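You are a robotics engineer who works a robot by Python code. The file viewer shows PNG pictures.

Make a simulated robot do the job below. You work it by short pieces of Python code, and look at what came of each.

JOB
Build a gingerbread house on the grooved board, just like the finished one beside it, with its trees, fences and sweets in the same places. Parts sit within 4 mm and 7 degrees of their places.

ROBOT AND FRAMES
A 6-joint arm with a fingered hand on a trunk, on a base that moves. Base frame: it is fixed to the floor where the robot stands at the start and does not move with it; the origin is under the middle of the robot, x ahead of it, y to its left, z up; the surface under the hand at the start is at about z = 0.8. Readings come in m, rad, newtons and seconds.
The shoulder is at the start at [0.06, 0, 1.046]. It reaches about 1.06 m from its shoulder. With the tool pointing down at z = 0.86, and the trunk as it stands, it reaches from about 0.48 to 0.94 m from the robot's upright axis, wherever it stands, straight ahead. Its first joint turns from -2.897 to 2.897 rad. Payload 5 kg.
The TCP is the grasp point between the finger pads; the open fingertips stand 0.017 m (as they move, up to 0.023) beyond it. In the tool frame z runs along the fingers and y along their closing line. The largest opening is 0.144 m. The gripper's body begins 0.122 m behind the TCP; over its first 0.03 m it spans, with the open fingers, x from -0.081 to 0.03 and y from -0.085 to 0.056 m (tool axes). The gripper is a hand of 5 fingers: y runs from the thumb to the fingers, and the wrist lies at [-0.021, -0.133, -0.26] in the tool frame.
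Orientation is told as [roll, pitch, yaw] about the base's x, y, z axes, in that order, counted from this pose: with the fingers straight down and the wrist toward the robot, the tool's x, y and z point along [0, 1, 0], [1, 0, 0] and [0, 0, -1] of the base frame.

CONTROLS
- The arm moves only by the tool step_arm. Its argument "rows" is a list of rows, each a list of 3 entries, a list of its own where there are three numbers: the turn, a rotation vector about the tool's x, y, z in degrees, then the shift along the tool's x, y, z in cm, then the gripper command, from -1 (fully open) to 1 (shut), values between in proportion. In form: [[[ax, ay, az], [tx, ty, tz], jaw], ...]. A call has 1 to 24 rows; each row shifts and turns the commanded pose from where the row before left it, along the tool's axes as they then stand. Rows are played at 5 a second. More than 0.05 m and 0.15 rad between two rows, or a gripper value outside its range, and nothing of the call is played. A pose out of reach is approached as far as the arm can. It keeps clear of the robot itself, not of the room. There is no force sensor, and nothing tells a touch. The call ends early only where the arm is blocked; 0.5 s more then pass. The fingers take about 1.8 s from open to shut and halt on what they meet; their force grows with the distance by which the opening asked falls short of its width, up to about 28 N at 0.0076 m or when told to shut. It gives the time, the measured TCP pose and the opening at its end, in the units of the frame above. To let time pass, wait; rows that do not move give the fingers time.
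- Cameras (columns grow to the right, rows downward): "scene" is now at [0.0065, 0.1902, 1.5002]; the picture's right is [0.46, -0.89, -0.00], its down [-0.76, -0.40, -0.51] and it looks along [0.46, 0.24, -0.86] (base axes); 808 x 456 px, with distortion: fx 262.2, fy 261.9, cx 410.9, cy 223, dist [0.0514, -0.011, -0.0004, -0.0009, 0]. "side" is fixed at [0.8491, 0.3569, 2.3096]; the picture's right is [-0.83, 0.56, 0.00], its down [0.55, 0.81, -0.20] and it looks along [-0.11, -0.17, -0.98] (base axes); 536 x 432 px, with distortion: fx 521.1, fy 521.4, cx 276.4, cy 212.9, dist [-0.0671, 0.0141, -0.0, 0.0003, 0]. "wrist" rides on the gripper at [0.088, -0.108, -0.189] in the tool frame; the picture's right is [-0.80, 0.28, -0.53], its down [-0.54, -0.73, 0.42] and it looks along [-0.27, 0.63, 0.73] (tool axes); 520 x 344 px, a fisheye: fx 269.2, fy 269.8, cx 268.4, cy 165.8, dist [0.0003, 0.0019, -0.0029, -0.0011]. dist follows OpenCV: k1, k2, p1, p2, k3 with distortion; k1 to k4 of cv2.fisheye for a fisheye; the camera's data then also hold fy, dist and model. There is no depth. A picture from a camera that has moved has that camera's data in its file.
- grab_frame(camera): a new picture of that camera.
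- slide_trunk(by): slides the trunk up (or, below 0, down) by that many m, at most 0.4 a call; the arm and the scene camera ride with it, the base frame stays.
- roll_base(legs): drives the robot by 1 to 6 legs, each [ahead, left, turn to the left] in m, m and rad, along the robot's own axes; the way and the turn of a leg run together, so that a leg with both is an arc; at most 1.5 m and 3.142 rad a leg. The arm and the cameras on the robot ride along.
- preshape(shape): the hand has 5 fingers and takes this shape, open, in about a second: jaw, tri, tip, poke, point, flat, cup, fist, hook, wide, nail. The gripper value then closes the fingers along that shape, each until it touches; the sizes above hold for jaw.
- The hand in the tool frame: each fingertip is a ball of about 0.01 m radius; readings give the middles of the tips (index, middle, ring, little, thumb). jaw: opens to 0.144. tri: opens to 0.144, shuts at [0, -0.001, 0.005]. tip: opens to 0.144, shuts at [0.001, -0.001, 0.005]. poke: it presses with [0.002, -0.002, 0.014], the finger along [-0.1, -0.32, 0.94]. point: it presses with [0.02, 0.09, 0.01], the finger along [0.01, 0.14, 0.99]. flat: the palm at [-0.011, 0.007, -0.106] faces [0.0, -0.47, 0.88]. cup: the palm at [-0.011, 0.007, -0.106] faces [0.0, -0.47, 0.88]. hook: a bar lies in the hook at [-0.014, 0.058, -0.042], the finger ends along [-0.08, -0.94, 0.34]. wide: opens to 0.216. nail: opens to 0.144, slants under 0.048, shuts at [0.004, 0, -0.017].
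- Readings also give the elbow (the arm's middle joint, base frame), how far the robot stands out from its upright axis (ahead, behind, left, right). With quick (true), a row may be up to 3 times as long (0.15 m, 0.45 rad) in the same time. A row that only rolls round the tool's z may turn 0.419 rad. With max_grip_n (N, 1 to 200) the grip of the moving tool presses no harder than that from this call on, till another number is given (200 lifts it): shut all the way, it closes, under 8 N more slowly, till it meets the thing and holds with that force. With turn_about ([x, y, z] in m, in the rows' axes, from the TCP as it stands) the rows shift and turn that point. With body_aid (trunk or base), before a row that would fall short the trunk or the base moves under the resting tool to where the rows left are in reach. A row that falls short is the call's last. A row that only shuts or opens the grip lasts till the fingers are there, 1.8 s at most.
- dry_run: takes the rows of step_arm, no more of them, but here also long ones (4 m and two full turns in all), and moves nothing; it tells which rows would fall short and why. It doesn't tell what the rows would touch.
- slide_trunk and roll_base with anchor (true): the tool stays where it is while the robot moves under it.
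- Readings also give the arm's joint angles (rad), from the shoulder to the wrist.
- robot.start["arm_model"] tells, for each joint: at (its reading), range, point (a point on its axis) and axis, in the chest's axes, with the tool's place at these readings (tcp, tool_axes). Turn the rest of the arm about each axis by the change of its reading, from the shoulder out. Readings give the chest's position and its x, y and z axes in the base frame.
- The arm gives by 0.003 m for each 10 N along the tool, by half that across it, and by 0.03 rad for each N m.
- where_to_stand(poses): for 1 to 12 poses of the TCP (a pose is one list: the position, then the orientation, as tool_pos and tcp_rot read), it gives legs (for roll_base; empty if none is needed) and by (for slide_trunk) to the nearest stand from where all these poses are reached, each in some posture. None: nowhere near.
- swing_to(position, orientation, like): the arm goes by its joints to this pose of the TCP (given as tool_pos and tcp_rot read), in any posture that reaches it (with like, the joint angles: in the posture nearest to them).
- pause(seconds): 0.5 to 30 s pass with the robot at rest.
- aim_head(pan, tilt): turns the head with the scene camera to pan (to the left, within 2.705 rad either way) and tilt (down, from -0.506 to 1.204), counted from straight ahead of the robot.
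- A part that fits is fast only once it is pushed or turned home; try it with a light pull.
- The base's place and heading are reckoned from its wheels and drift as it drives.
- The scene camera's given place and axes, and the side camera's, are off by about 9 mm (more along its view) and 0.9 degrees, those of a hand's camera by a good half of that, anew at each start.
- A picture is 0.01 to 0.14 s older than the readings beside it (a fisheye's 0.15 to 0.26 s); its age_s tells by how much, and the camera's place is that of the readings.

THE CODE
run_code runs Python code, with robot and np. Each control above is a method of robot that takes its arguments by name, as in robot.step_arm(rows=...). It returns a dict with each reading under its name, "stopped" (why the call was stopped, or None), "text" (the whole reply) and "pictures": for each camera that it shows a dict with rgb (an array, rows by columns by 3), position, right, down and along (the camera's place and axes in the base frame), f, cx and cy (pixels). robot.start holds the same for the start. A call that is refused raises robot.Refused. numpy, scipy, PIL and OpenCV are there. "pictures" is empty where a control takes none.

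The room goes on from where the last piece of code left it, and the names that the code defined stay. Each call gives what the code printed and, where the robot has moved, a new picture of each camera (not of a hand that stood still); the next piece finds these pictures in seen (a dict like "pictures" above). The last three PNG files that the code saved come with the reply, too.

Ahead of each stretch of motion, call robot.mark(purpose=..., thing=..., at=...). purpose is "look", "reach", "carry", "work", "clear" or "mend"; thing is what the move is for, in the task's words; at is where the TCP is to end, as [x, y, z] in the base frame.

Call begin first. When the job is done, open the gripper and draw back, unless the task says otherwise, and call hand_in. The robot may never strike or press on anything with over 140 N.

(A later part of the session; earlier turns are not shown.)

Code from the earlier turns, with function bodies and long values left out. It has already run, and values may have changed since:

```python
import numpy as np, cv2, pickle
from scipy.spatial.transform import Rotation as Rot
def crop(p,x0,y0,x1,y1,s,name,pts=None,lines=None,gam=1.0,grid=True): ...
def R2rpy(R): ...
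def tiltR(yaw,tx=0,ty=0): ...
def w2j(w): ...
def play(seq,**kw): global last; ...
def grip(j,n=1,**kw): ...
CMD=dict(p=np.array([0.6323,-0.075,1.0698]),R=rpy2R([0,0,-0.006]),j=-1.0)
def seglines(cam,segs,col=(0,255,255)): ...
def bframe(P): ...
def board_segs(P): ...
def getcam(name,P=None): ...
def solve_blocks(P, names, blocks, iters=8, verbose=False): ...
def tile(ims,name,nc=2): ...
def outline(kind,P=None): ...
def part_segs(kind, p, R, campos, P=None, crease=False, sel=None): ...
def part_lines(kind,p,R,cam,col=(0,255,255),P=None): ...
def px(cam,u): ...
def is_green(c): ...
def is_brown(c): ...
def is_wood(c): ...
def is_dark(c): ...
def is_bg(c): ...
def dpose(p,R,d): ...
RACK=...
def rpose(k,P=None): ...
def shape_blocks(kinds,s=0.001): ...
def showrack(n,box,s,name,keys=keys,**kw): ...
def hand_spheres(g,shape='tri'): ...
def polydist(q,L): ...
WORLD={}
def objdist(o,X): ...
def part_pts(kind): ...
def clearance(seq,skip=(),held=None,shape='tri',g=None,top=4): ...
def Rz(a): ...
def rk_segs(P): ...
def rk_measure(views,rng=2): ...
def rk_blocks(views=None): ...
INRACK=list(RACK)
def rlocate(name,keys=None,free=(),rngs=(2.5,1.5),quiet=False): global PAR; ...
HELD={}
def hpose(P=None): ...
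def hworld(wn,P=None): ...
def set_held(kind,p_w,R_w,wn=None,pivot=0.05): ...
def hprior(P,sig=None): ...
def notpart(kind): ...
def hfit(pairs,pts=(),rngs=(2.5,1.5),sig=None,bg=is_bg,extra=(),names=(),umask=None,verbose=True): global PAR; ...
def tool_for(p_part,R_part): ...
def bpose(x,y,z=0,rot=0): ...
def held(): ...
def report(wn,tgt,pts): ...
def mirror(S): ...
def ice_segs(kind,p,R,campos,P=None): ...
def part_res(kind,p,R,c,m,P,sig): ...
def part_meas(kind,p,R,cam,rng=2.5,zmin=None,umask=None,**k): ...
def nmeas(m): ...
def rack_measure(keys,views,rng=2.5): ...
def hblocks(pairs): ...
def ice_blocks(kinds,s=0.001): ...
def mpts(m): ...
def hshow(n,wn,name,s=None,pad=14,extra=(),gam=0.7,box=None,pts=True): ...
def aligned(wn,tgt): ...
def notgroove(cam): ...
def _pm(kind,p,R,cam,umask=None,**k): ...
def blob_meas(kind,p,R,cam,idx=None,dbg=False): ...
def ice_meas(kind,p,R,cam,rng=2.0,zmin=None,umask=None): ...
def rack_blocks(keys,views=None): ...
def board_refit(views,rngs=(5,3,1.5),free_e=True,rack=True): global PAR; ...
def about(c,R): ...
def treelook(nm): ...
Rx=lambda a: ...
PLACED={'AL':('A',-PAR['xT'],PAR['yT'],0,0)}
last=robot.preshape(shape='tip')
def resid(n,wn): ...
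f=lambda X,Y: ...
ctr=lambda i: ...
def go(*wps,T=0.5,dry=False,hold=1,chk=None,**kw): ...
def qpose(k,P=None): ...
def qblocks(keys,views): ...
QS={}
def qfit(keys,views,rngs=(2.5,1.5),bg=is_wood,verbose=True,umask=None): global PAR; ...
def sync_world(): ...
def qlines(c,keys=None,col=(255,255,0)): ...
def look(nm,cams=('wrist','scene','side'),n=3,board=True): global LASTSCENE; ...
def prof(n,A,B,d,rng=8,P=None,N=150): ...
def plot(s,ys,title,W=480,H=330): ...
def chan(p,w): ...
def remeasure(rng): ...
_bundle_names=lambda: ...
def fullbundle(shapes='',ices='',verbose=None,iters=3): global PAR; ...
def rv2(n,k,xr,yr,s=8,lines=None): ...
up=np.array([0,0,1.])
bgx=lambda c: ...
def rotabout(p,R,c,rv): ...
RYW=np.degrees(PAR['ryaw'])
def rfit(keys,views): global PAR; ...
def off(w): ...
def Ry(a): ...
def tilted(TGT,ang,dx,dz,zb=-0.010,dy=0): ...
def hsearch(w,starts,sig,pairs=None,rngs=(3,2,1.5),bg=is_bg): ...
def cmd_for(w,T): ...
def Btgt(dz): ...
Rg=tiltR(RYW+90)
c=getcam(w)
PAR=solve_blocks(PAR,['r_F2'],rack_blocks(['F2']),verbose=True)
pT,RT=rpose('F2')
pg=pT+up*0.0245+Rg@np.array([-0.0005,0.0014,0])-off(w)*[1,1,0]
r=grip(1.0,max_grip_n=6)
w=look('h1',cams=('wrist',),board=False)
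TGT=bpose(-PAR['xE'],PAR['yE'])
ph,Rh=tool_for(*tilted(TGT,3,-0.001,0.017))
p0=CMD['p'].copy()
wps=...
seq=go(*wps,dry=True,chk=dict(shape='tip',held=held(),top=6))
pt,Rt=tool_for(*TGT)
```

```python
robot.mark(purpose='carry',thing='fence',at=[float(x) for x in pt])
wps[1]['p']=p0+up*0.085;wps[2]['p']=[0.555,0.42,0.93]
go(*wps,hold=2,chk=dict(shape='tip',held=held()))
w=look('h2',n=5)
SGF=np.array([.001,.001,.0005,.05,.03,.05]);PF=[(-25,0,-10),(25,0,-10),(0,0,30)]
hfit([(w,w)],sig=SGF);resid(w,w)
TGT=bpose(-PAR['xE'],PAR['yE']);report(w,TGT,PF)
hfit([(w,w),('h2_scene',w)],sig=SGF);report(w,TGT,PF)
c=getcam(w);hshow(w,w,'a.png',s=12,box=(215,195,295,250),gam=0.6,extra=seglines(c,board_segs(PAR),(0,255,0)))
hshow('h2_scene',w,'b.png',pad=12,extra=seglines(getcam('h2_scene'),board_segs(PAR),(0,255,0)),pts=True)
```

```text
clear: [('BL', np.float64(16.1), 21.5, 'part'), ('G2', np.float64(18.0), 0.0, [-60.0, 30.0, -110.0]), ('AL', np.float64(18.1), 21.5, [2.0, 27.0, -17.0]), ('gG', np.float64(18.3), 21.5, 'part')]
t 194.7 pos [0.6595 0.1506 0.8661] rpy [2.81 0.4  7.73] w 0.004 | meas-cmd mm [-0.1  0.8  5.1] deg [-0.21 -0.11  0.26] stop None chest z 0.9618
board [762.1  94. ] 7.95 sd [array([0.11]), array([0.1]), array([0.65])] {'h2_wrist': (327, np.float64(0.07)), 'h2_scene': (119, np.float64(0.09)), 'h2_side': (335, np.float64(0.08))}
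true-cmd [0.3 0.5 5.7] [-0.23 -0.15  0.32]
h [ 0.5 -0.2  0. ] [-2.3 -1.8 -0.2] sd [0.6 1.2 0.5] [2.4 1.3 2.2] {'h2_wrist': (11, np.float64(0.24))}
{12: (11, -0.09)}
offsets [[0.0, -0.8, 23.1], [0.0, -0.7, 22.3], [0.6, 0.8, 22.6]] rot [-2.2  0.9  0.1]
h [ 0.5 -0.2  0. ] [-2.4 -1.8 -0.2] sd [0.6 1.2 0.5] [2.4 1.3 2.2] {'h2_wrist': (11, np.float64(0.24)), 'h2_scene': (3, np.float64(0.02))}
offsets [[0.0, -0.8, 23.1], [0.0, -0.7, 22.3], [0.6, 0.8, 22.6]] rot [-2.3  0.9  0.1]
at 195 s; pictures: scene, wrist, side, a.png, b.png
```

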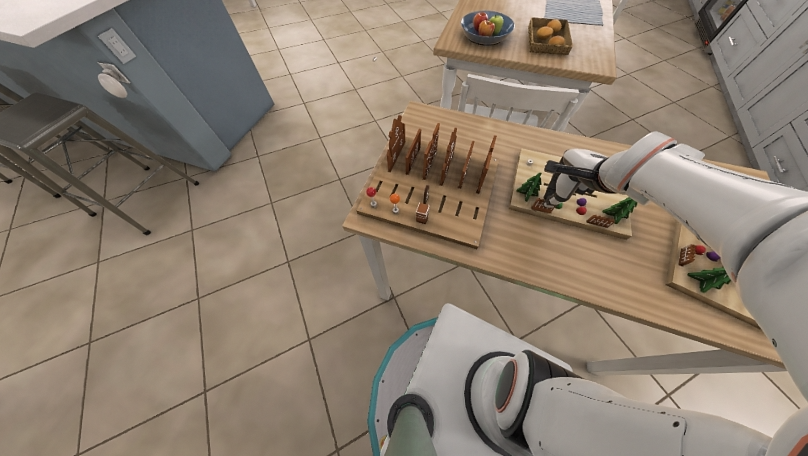

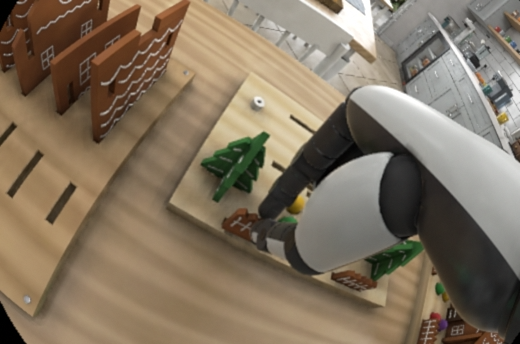

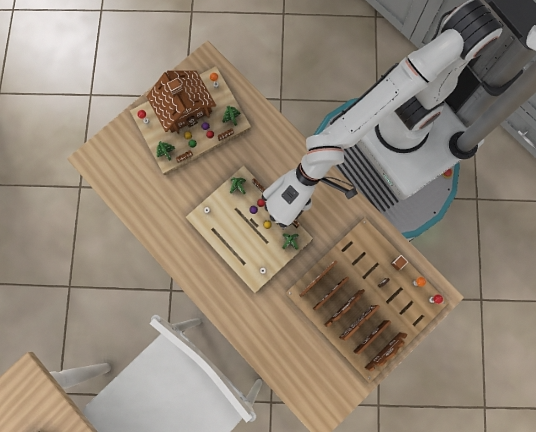

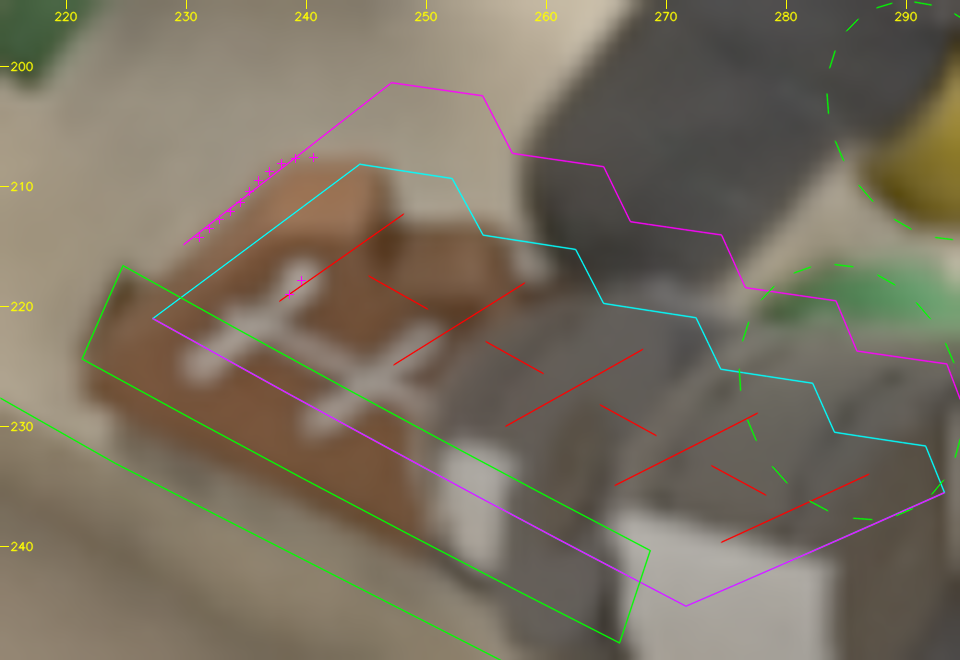

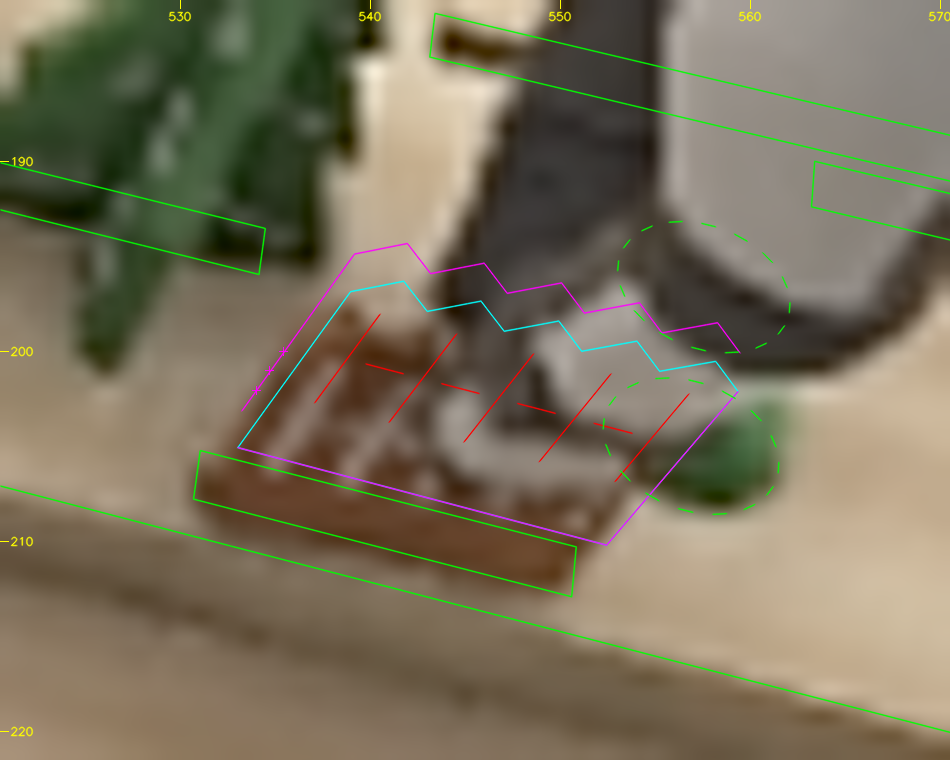

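```python
print(last['fingertips'],last['width'])
prs=[(w,w),('h2_scene',w)]
SG=np.array([.003,.0015,.015,.25,.1,.1])
def hstart(z,a,piv):
    rv=np.array([np.radians(a),0,0]);c=np.array([0,0,piv]);return np.r_[c-Rot.from_rotvec(rv).apply(c)+[0,0,-z*1e-3],rv]
HELD['piv']=np.array([0,0,0.029])
hsearch(w,[hstart(z,a,0.029) for z in (9,11,13) for a in (-3,-8,-13)],SG,pairs=prs)
hfit(prs,sig=SG,rngs=(1.5,));resid(w,w);report(w,TGT,PF)
hp,hR=hpose();print([ (1000*hR.T@(np.array(last['fingertips'][i])-hp)).round(1) for i in (0,4)])
c=getcam(w);i1=hshow(w,w,None,s=12,box=(212,198,295,250),gam=0.6,extra=seglines(c,board_segs(PAR),(0,255,0)));i2=crop(c,212,198,295,250,12,None,gam=0.6);tile([i1,i2],'a.png',1)
hshow('h2_scene',w,'b.png',pad=12,extra=seglines(getcam('h2_scene'),board_segs(PAR),(0,255,0)),pts=True)
```

```text
[[0.0018, 0.0104, 0.0062], [-0.0122, -0.0033, -0.0833], [-0.0358, -0.0069, -0.0926], [-0.0523, -0.0085, -0.0995], [0.0002, -0.0126, 0.0038]] 0.004
41.5 50 [ -0.1   0.2 -13.7] [-6.8 -2.7  1. ]
40.7 49 [ -0.1   0.2 -13.8] [-6.8 -2.7  1.1]
40.7 49 [ -0.1   0.2 -13.8] [-6.8 -2.7  1.1]
41.5 50 [ -0.1   0.2 -13.8] [-6.8 -2.7  1. ]
40.7 49 [ -0.1   0.2 -13.8] [-6.8 -2.7  1.1]
42.5 51 [ -0.    0.2 -13.8] [-6.8 -2.7  1. ]
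42.5 51 [ -0.    0.2 -13.8] [-6.8 -2.7  1. ]
42.5 51 [ -0.    0.2 -13.8] [-6.8 -2.7  1. ]
42.5 51 [ -0.    0.2 -13.8] [-6.8 -2.7  1. ]
h [ -0.    0.2 -13.8] [-6.8 -2.7  1. ] sd [0.5 0.9 1.4] [0.6 0.9 1.3] {'h2_wrist': (27, np.float64(0.1)), 'h2_scene': (16, np.float64(0.06))}
{8: (2, -0.18), 9: (4, 0.15), 10: (3, 0.09), 11: (4, -0.13), 12: (11, -0.07), 13: (3, -0.05)}
offsets [[-0.2, -4.3, 9.2], [-0.2, -3.1, 9.1], [-0.2, 0.9, 8.9]] rot [-6.6  0.   1.4]
[array([-1.4,  9.8, 33.1]), array([ -0.3, -13.3,  32.9])]
at 195 s; pictures: a.png, b.png
```

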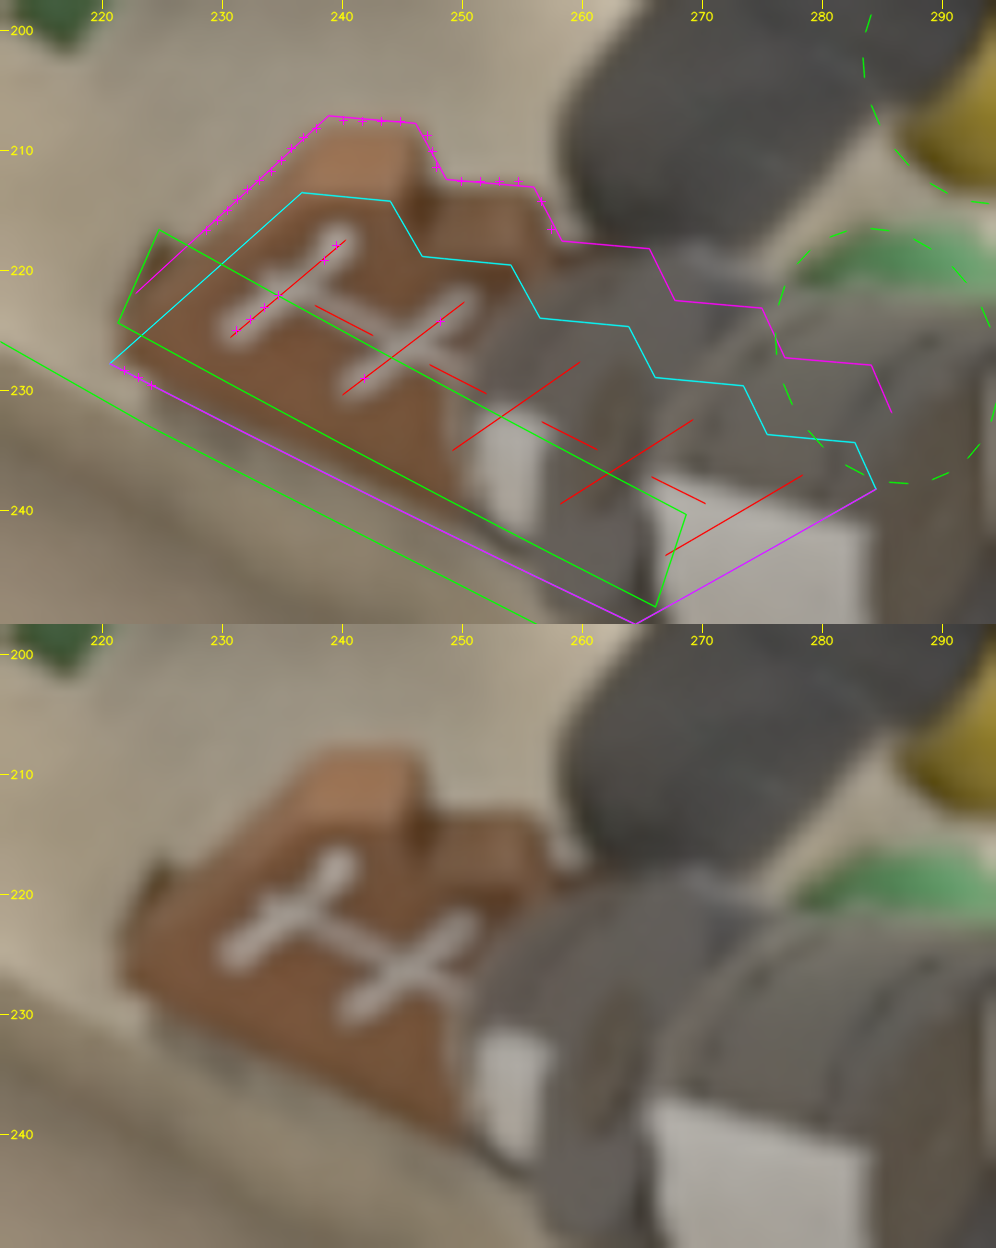

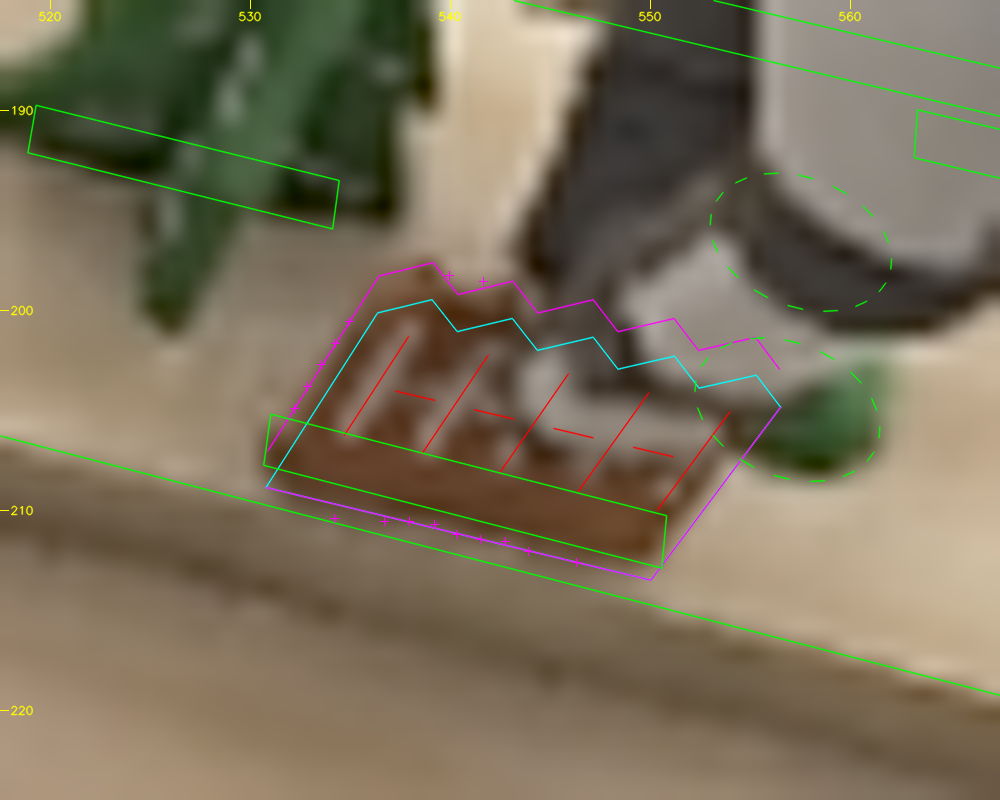

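```python
robot.mark(purpose='mend',thing='fence',at=[float(x) for x in CMD['p']])
go(dict(p=CMD['p']+up*0.0072,v=0.012),hold=2,T=0.2)
w=look('h3',n=5);prs=[(w,w),('h3_scene',w)];print(last['fingertips'],last['width'])
hfit(prs,sig=SG,rngs=(2.5,1.5,));resid(w,w);TGT=bpose(-PAR['xE'],PAR['yE']);report(w,TGT,PF)
hp,hR=hpose();print([ (1000*hR.T@(np.array(last['fingertips'][i])-hp)).round(1) for i in (0,4)])
c=getcam(w);i1=hshow(w,w,None,s=12,box=(212,198,295,250),gam=0.6,extra=seglines(c,board_segs(PAR),(0,255,0)));i2=crop(c,212,198,295,250,12,None,gam=0.6);tile([i1,i2],'a.png',1)
```

```text
t 196.6 pos [0.659  0.1507 0.8678] rpy [2.86 0.63 7.79] w 0.0006 | meas-cmd mm [-0.6  0.9 -0.4] deg [-0.18  0.12  0.32] stop None chest z 0.9617
board [762.   94.1] 7.95 sd [array([0.11]), array([0.1]), array([0.65])] {'h3_wrist': (337, np.float64(0.08)), 'h3_scene': (123, np.float64(0.1)), 'h3_side': (337, np.float64(0.08))}
true-cmd [-0.4  0.2  0.8] [-0.27  0.02  0.36]
[[0.0035, 0.0094, 0.0057], [-0.0122, -0.0033, -0.0833], [-0.0358, -0.0069, -0.0926], [-0.0523, -0.0085, -0.0995], [-0.0002, -0.0135, 0.0043]] 0.0006
h [  0.4   0.5 -16.6] [-5.6 -1.7  5.7] sd [0.7 1.  1.4] [0.9 1.1 1.2] {'h3_wrist': (21, np.float64(0.12)), 'h3_scene': (19, np.float64(0.16))}
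{8: (2, -0.02), 9: (4, 0.17), 10: (2, 0.1), 11: (4, -0.15), 12: (8, -0.04), 13: (1, -0.52)}
offsets [[-0.0, -6.1, 9.0], [-0.3, -0.8, 7.8], [0.4, 0.4, 8.2]] rot [-5.5  1.1  6.1]
[array([-2.9,  8.6, 36.2]), array([ -1.6, -14.5,  35.5])]
at 197 s; pictures: scene, wrist, side, a.png
```

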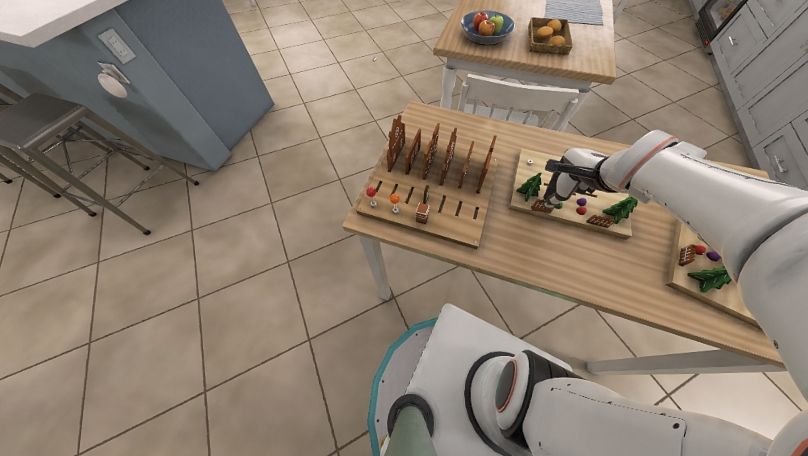

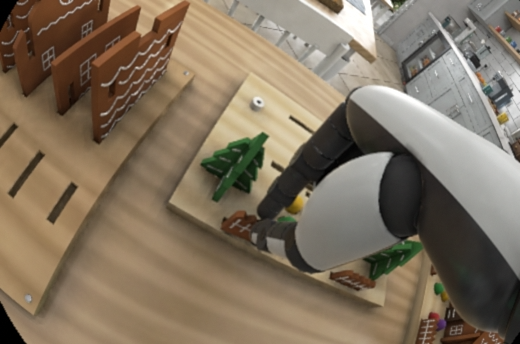

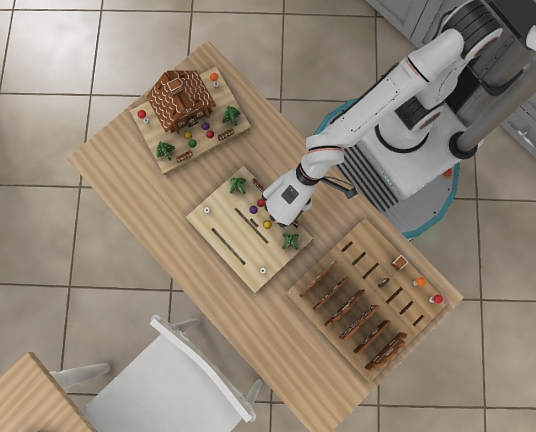

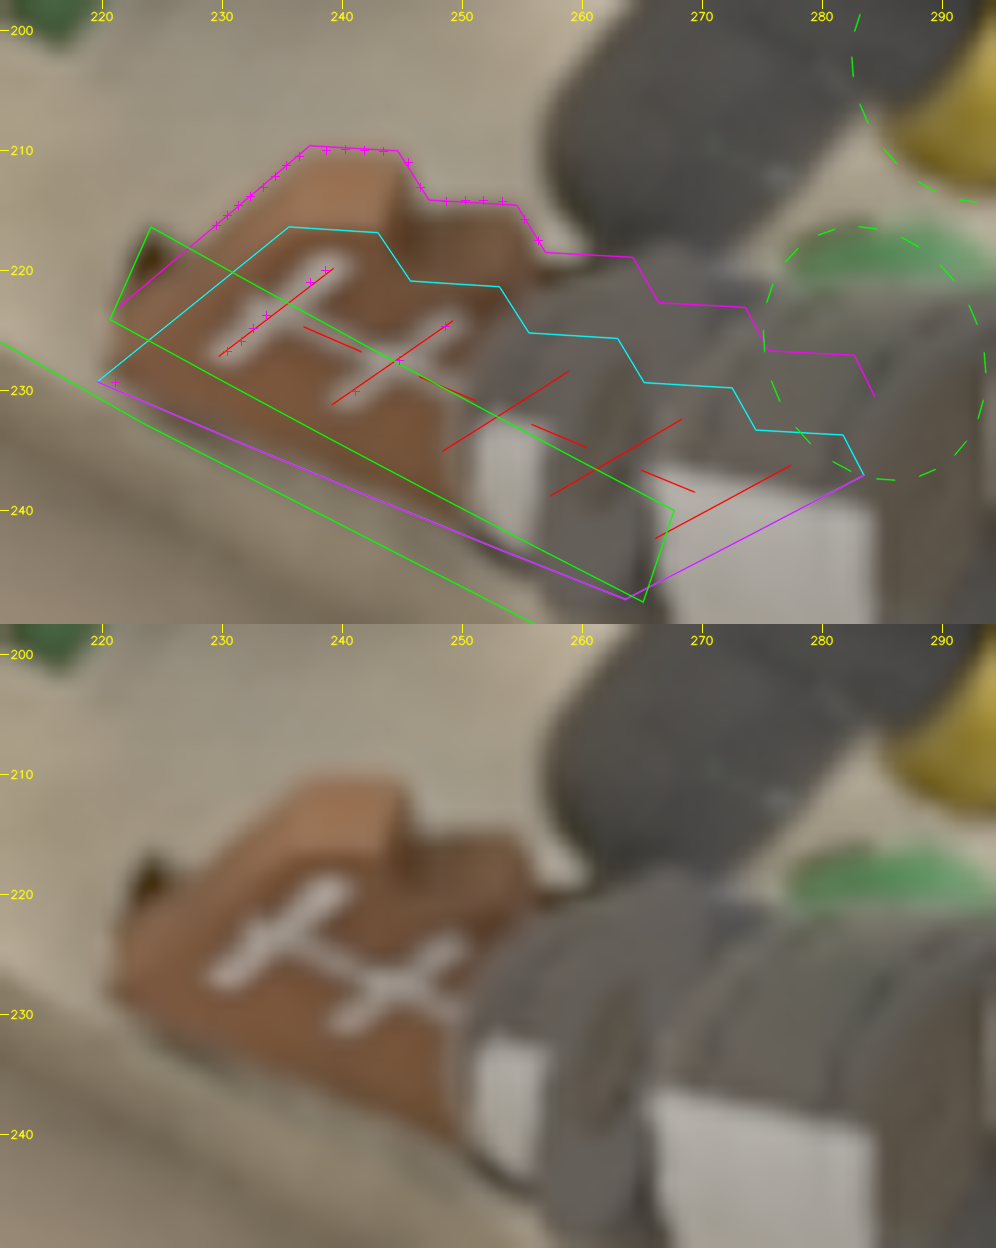

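```python
p0=CMD['p'].copy();R_=CMD['R'];Rb=bframe(PAR)[1]
j=w2j(0.0115)
seq=[(p0,R_,w2j(0.007)),(p0-up*0.0005,R_,j),(p0-up*0.001,R_,j)]+[(p0-up*z*1e-3-Rb[:,1]*y*1e-3,R_,j) for z,y in ((3,0),(6,0.2),(9.5,0.5),(13,0.8),(15,1.0),(15,1.0))]
play(seq)
w=look('h4',n=5);prs=[(w,w),('h4_scene',w)];print(last['fingertips'],last['width'])
c=getcam(w);crop(c,212,190,295,250,12,'a.png',gam=0.6,lines=seglines(c,board_segs(PAR),(0,255,0)))
c=getcam('h4_scene');crop(c,520,185,570,220,18,'b.png',gam=0.6,lines=seglines(c,board_segs(PAR),(0,255,0)))
```

```text
t 199.4 pos [0.6576 0.1512 0.8533] rpy [2.86 0.63 7.79] w 0.0087 | meas-cmd mm [-1.   1.5  0.1] deg [-0.18  0.12  0.32] stop None chest z 0.9617
board [762.  94.] 7.96 sd [array([0.11]), array([0.1]), array([0.65])] {'h4_wrist': (293, np.float64(0.07)), 'h4_scene': (119, np.float64(0.1)), 'h4_side': (333, np.float64(0.08))}
true-cmd [-0.5  1.4  0.8] [-0.29  0.07  0.38]
[[0.0013, 0.0154, 0.0062], [-0.0138, -0.0046, -0.0664], [-0.0357, -0.0095, -0.0793], [-0.0523, -0.011, -0.0886], [0.0, -0.0154, 0.0043]] 0.0087
at 199 s; pictures: scene, wrist, side, a.png, b.png
```

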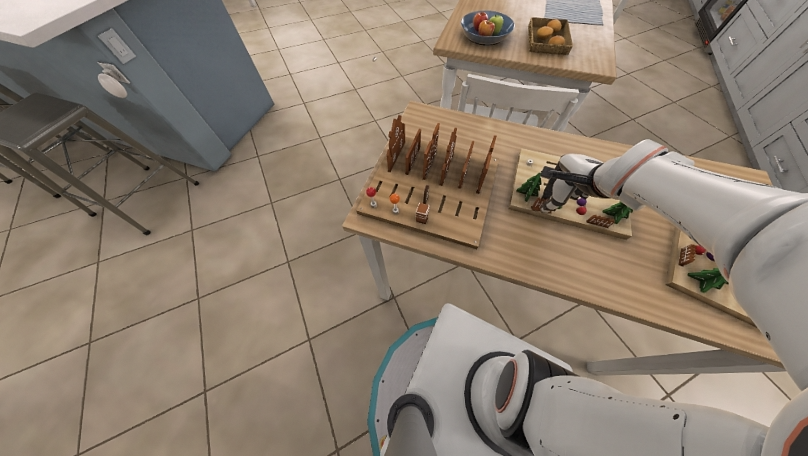

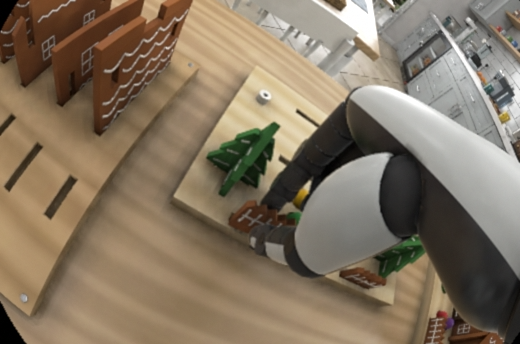

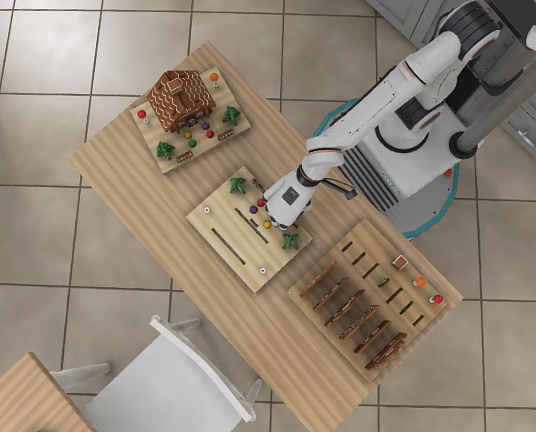

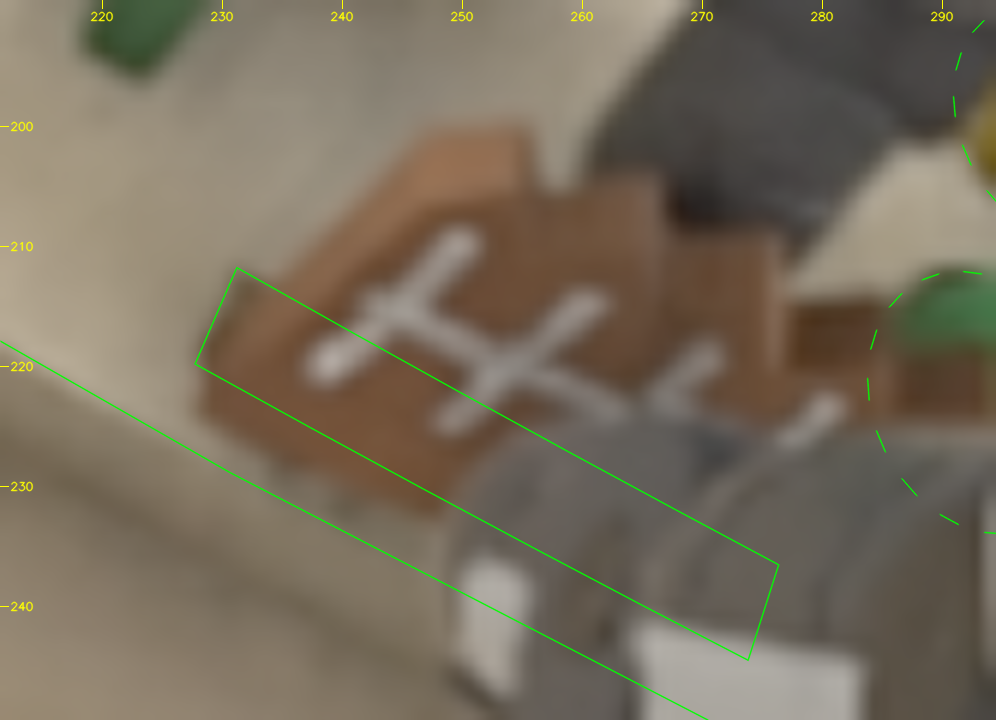

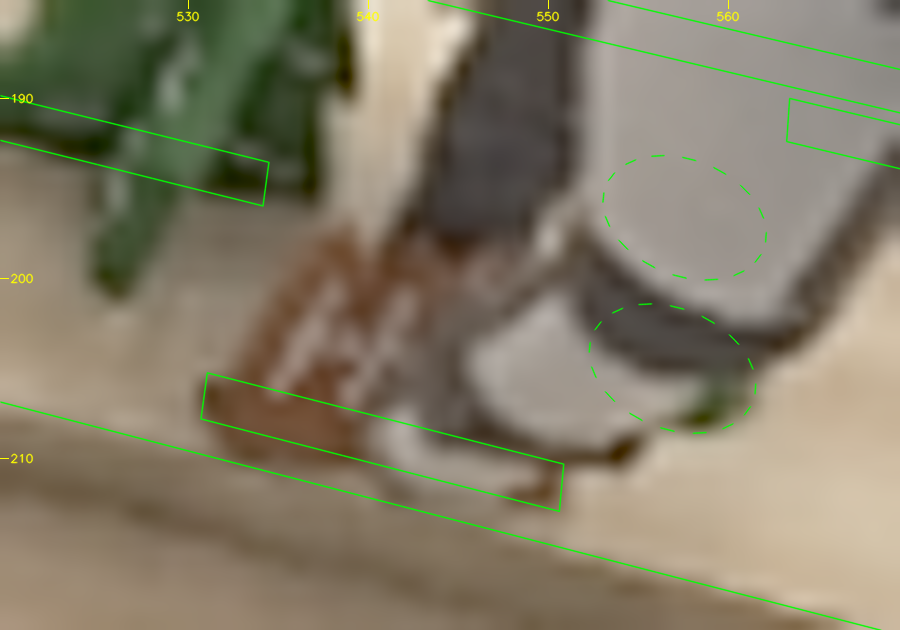

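```python
r=grip(1.0,n=2,max_grip_n=8);print(r['fingertips'])
go(dict(p=CMD['p']+up*0.0035,v=0.015),hold=2,T=0.2)
w=look('h5',n=5);prs=[(w,w),('h5_scene',w)];print(last['fingertips'],last['width'])
HELD['piv']=np.array([0,0,0.019])
hsearch(w,[hstart(z,a,0.019) for z in (-1,2) for a in (-2,-7,-12)],np.array([.003,.0015,.006,.25,.1,.1]),pairs=prs)
TGT=bpose(-PAR['xE'],PAR['yE']);report(w,TGT,PF)
hp,hR=hpose();print([ (1000*hR.T@(np.array(last['fingertips'][i])-hp)).round(1) for i in (0,4)])
c=getcam(w);i1=hshow(w,w,None,s=12,box=(212,195,295,245),gam=0.6,extra=seglines(c,board_segs(PAR),(0,255,0)));i2=crop(c,212,195,295,245,12,None,gam=0.6);tile([i1,i2],'a.png',1)
hshow('h5_scene',w,'b.png',pad=10,extra=seglines(getcam('h5_scene'),board_segs(PAR),(0,255,0)),pts=True)
```

```text
t 200.7 pos [0.6576 0.1513 0.8534] rpy [2.86 0.63 7.79] w 0.0005 | meas-cmd mm [-1.   1.6  0.2] deg [-0.18  0.12  0.32] stop None chest z 0.9617
[[0.0014, 0.0098, 0.0063], [-0.0124, -0.0053, -0.0774], [-0.0347, -0.0098, -0.0871], [-0.051, -0.0104, -0.0962], [0.0002, -0.0127, 0.004]]
t 201.9 pos [0.6568 0.1502 0.8562] rpy [2.86 0.63 7.79] w 0.0005 | meas-cmd mm [-1.8  0.5 -0.5] deg [-0.18  0.12  0.32] stop None chest z 0.9617
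board [762.  94.] 7.97 sd [array([0.11]), array([0.1]), array([0.65])] {'h5_wrist': (304, np.float64(0.07)), 'h5_scene': (120, np.float64(0.09)), 'h5_side': (334, np.float64(0.09))}
true-cmd [-0.9  1.2 -0.2] [-0.29  0.05  0.36]
[[0.0014, 0.0098, 0.0063], [-0.0125, -0.0033, -0.0828], [-0.0354, -0.0071, -0.0933], [-0.0528, -0.0079, -0.0996], [0.0002, -0.0127, 0.004]] 0.0005
35.9 45 [0.8 0.8 0.6] [-6.2 -0.9  6.7]
35.9 45 [0.8 0.8 0.6] [-6.2 -0.9  6.7]
35.1 43 [0.8 0.8 0.6] [-6.2 -0.9  6.7]
36.0 45 [0.8 0.8 0.6] [-6.2 -0.9  6.7]
35.1 43 [0.8 0.8 0.6] [-6.2 -0.9  6.7]
35.9 45 [0.8 0.8 0.6] [-6.2 -0.9  6.7]
offsets [[-0.6, -6.9, 14.1], [-1.0, -0.8, 12.2], [0.1, 0.5, 12.9]] rot [-6.1  1.8  7.1]
[array([-1.2,  9.3, 18.5]), array([ -2.7, -13.3,  18.5])]
at 202 s; pictures: scene, wrist, side, a.png, b.png
```

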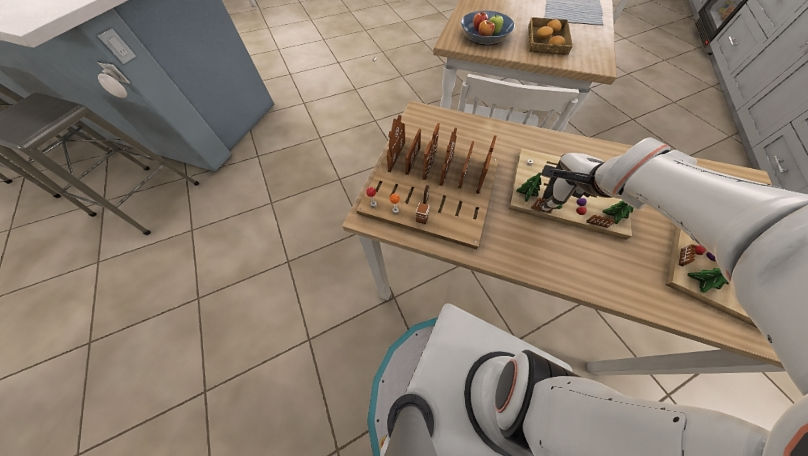

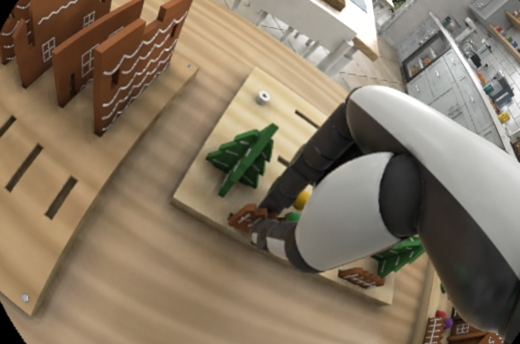

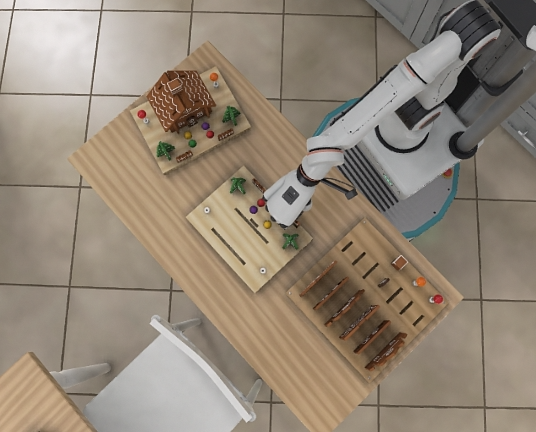

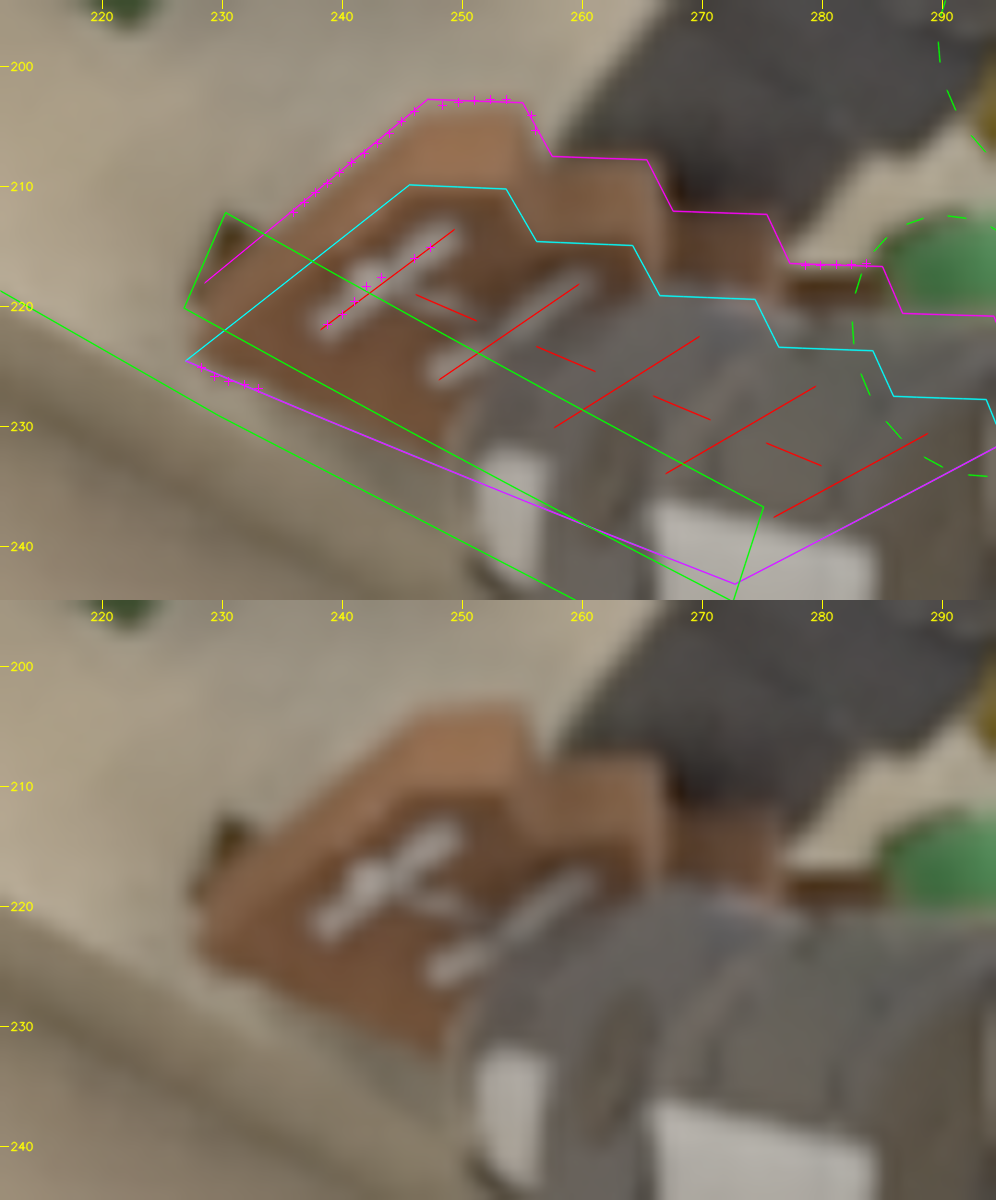

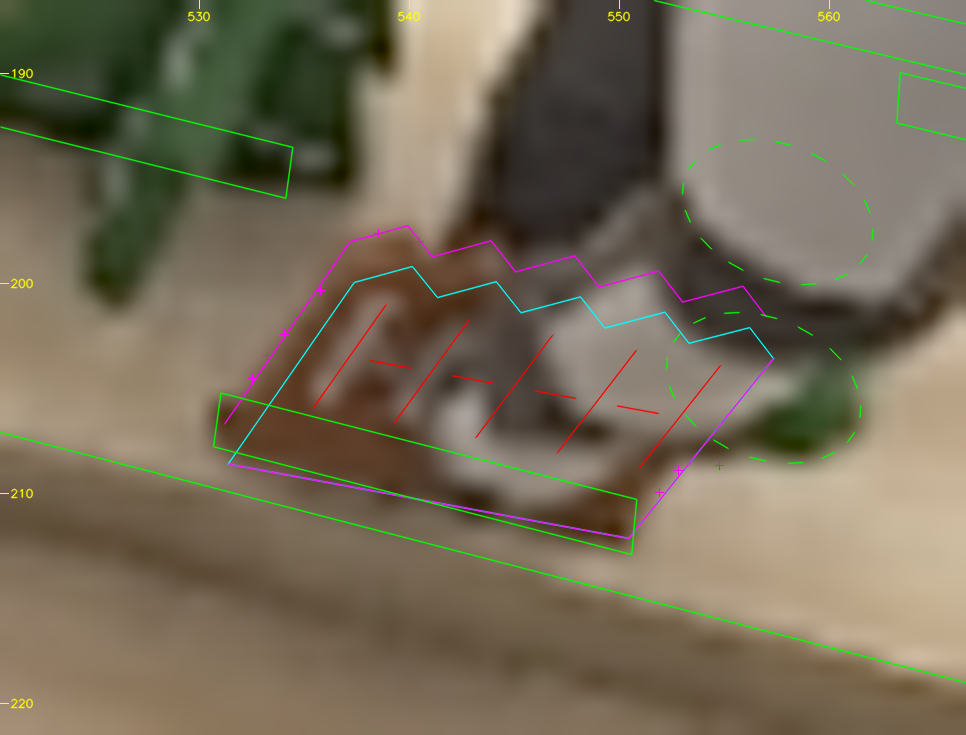

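```python
pa,Ra=aligned(w,tilted(TGT,3.5,-0.001,0.0135));print((pa-CMD['p'])*1000,np.degrees(R2rpy(Ra)))
robot.mark(purpose='carry',thing='fence',at=[float(x) for x in pa-up*0.0135])
go(dict(p=pa,R=Ra,t=0.5),hold=2,T=0.2,chk=dict(shape='tip',held=held()))
w=look('h6',n=5);prs=[(w,w),('h6_scene',w)];print(last['fingertips'],last['width'])
SG2=np.array([.002,.001,.002,.2,.06,.15])
hfit(prs,sig=SG2,rngs=(2.5,1.5));TGT=bpose(-PAR['xE'],PAR['yE']);report(w,TGT,PF)
c=getcam(w);i1=hshow(w,w,None,s=12,box=(212,195,295,245),gam=0.6,extra=seglines(c,board_segs(PAR),(0,255,0)));i2=crop(c,212,195,295,245,12,None,gam=0.6);tile([i1,i2],'a.png',1)
hshow('h6_scene',w,'b.png',pad=10,extra=seglines(getcam('h6_scene'),board_segs(PAR),(0,255,0)),pts=True)
```

```text
[ 0.3817 -0.8848  0.3788] [ 5.1636 -5.2739  0.0872]
clear: [('BL', np.float64(15.5), 3.5, 'part'), ('gG', np.float64(17.0), 3.5, 'part'), ('AL', np.float64(17.5), 0.0, [2.0, 27.0, -17.0]), ('gY', np.float64(45.2), 3.5, 'part')]
t 203.3 pos [0.6574 0.149  0.8577] rpy [ 5.16 -5.16  0.17] w 0.0 | meas-cmd mm [-1.6  0.2  0.6] deg [-0.01  0.12  0.08] stop None chest z 0.9617
board [762.   94.1] 7.98 sd [array([0.11]), array([0.1]), array([0.65])] {'h6_wrist': (344, np.float64(0.12)), 'h6_scene': (129, np.float64(0.11)), 'h6_side': (334, np.float64(0.08))}
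true-cmd [-0.6  1.1  0.6] [-0.11 -0.02 -0.09]
[[0.0014, 0.0098, 0.0063], [-0.0125, -0.0033, -0.0828], [-0.0355, -0.0062, -0.0932], [-0.0522, -0.0079, -0.1011], [0.0002, -0.0127, 0.004]] 0.0
h [0.9 0.6 0.2] [-4.4 -2.1  4.2] sd [0.7 1.4 1.4] [3.4 1.7 1.2] {'h6_wrist': (27, np.float64(0.08)), 'h6_scene': (10, np.float64(0.23))}
offsets [[-0.2, 2.4, 15.1], [-0.3, -0.2, 12.9], [1.5, -0.2, 13.9]] rot [ 1.8  2.5 -3. ]
at 203 s; pictures: scene, wrist, side, a.png, b.png
```

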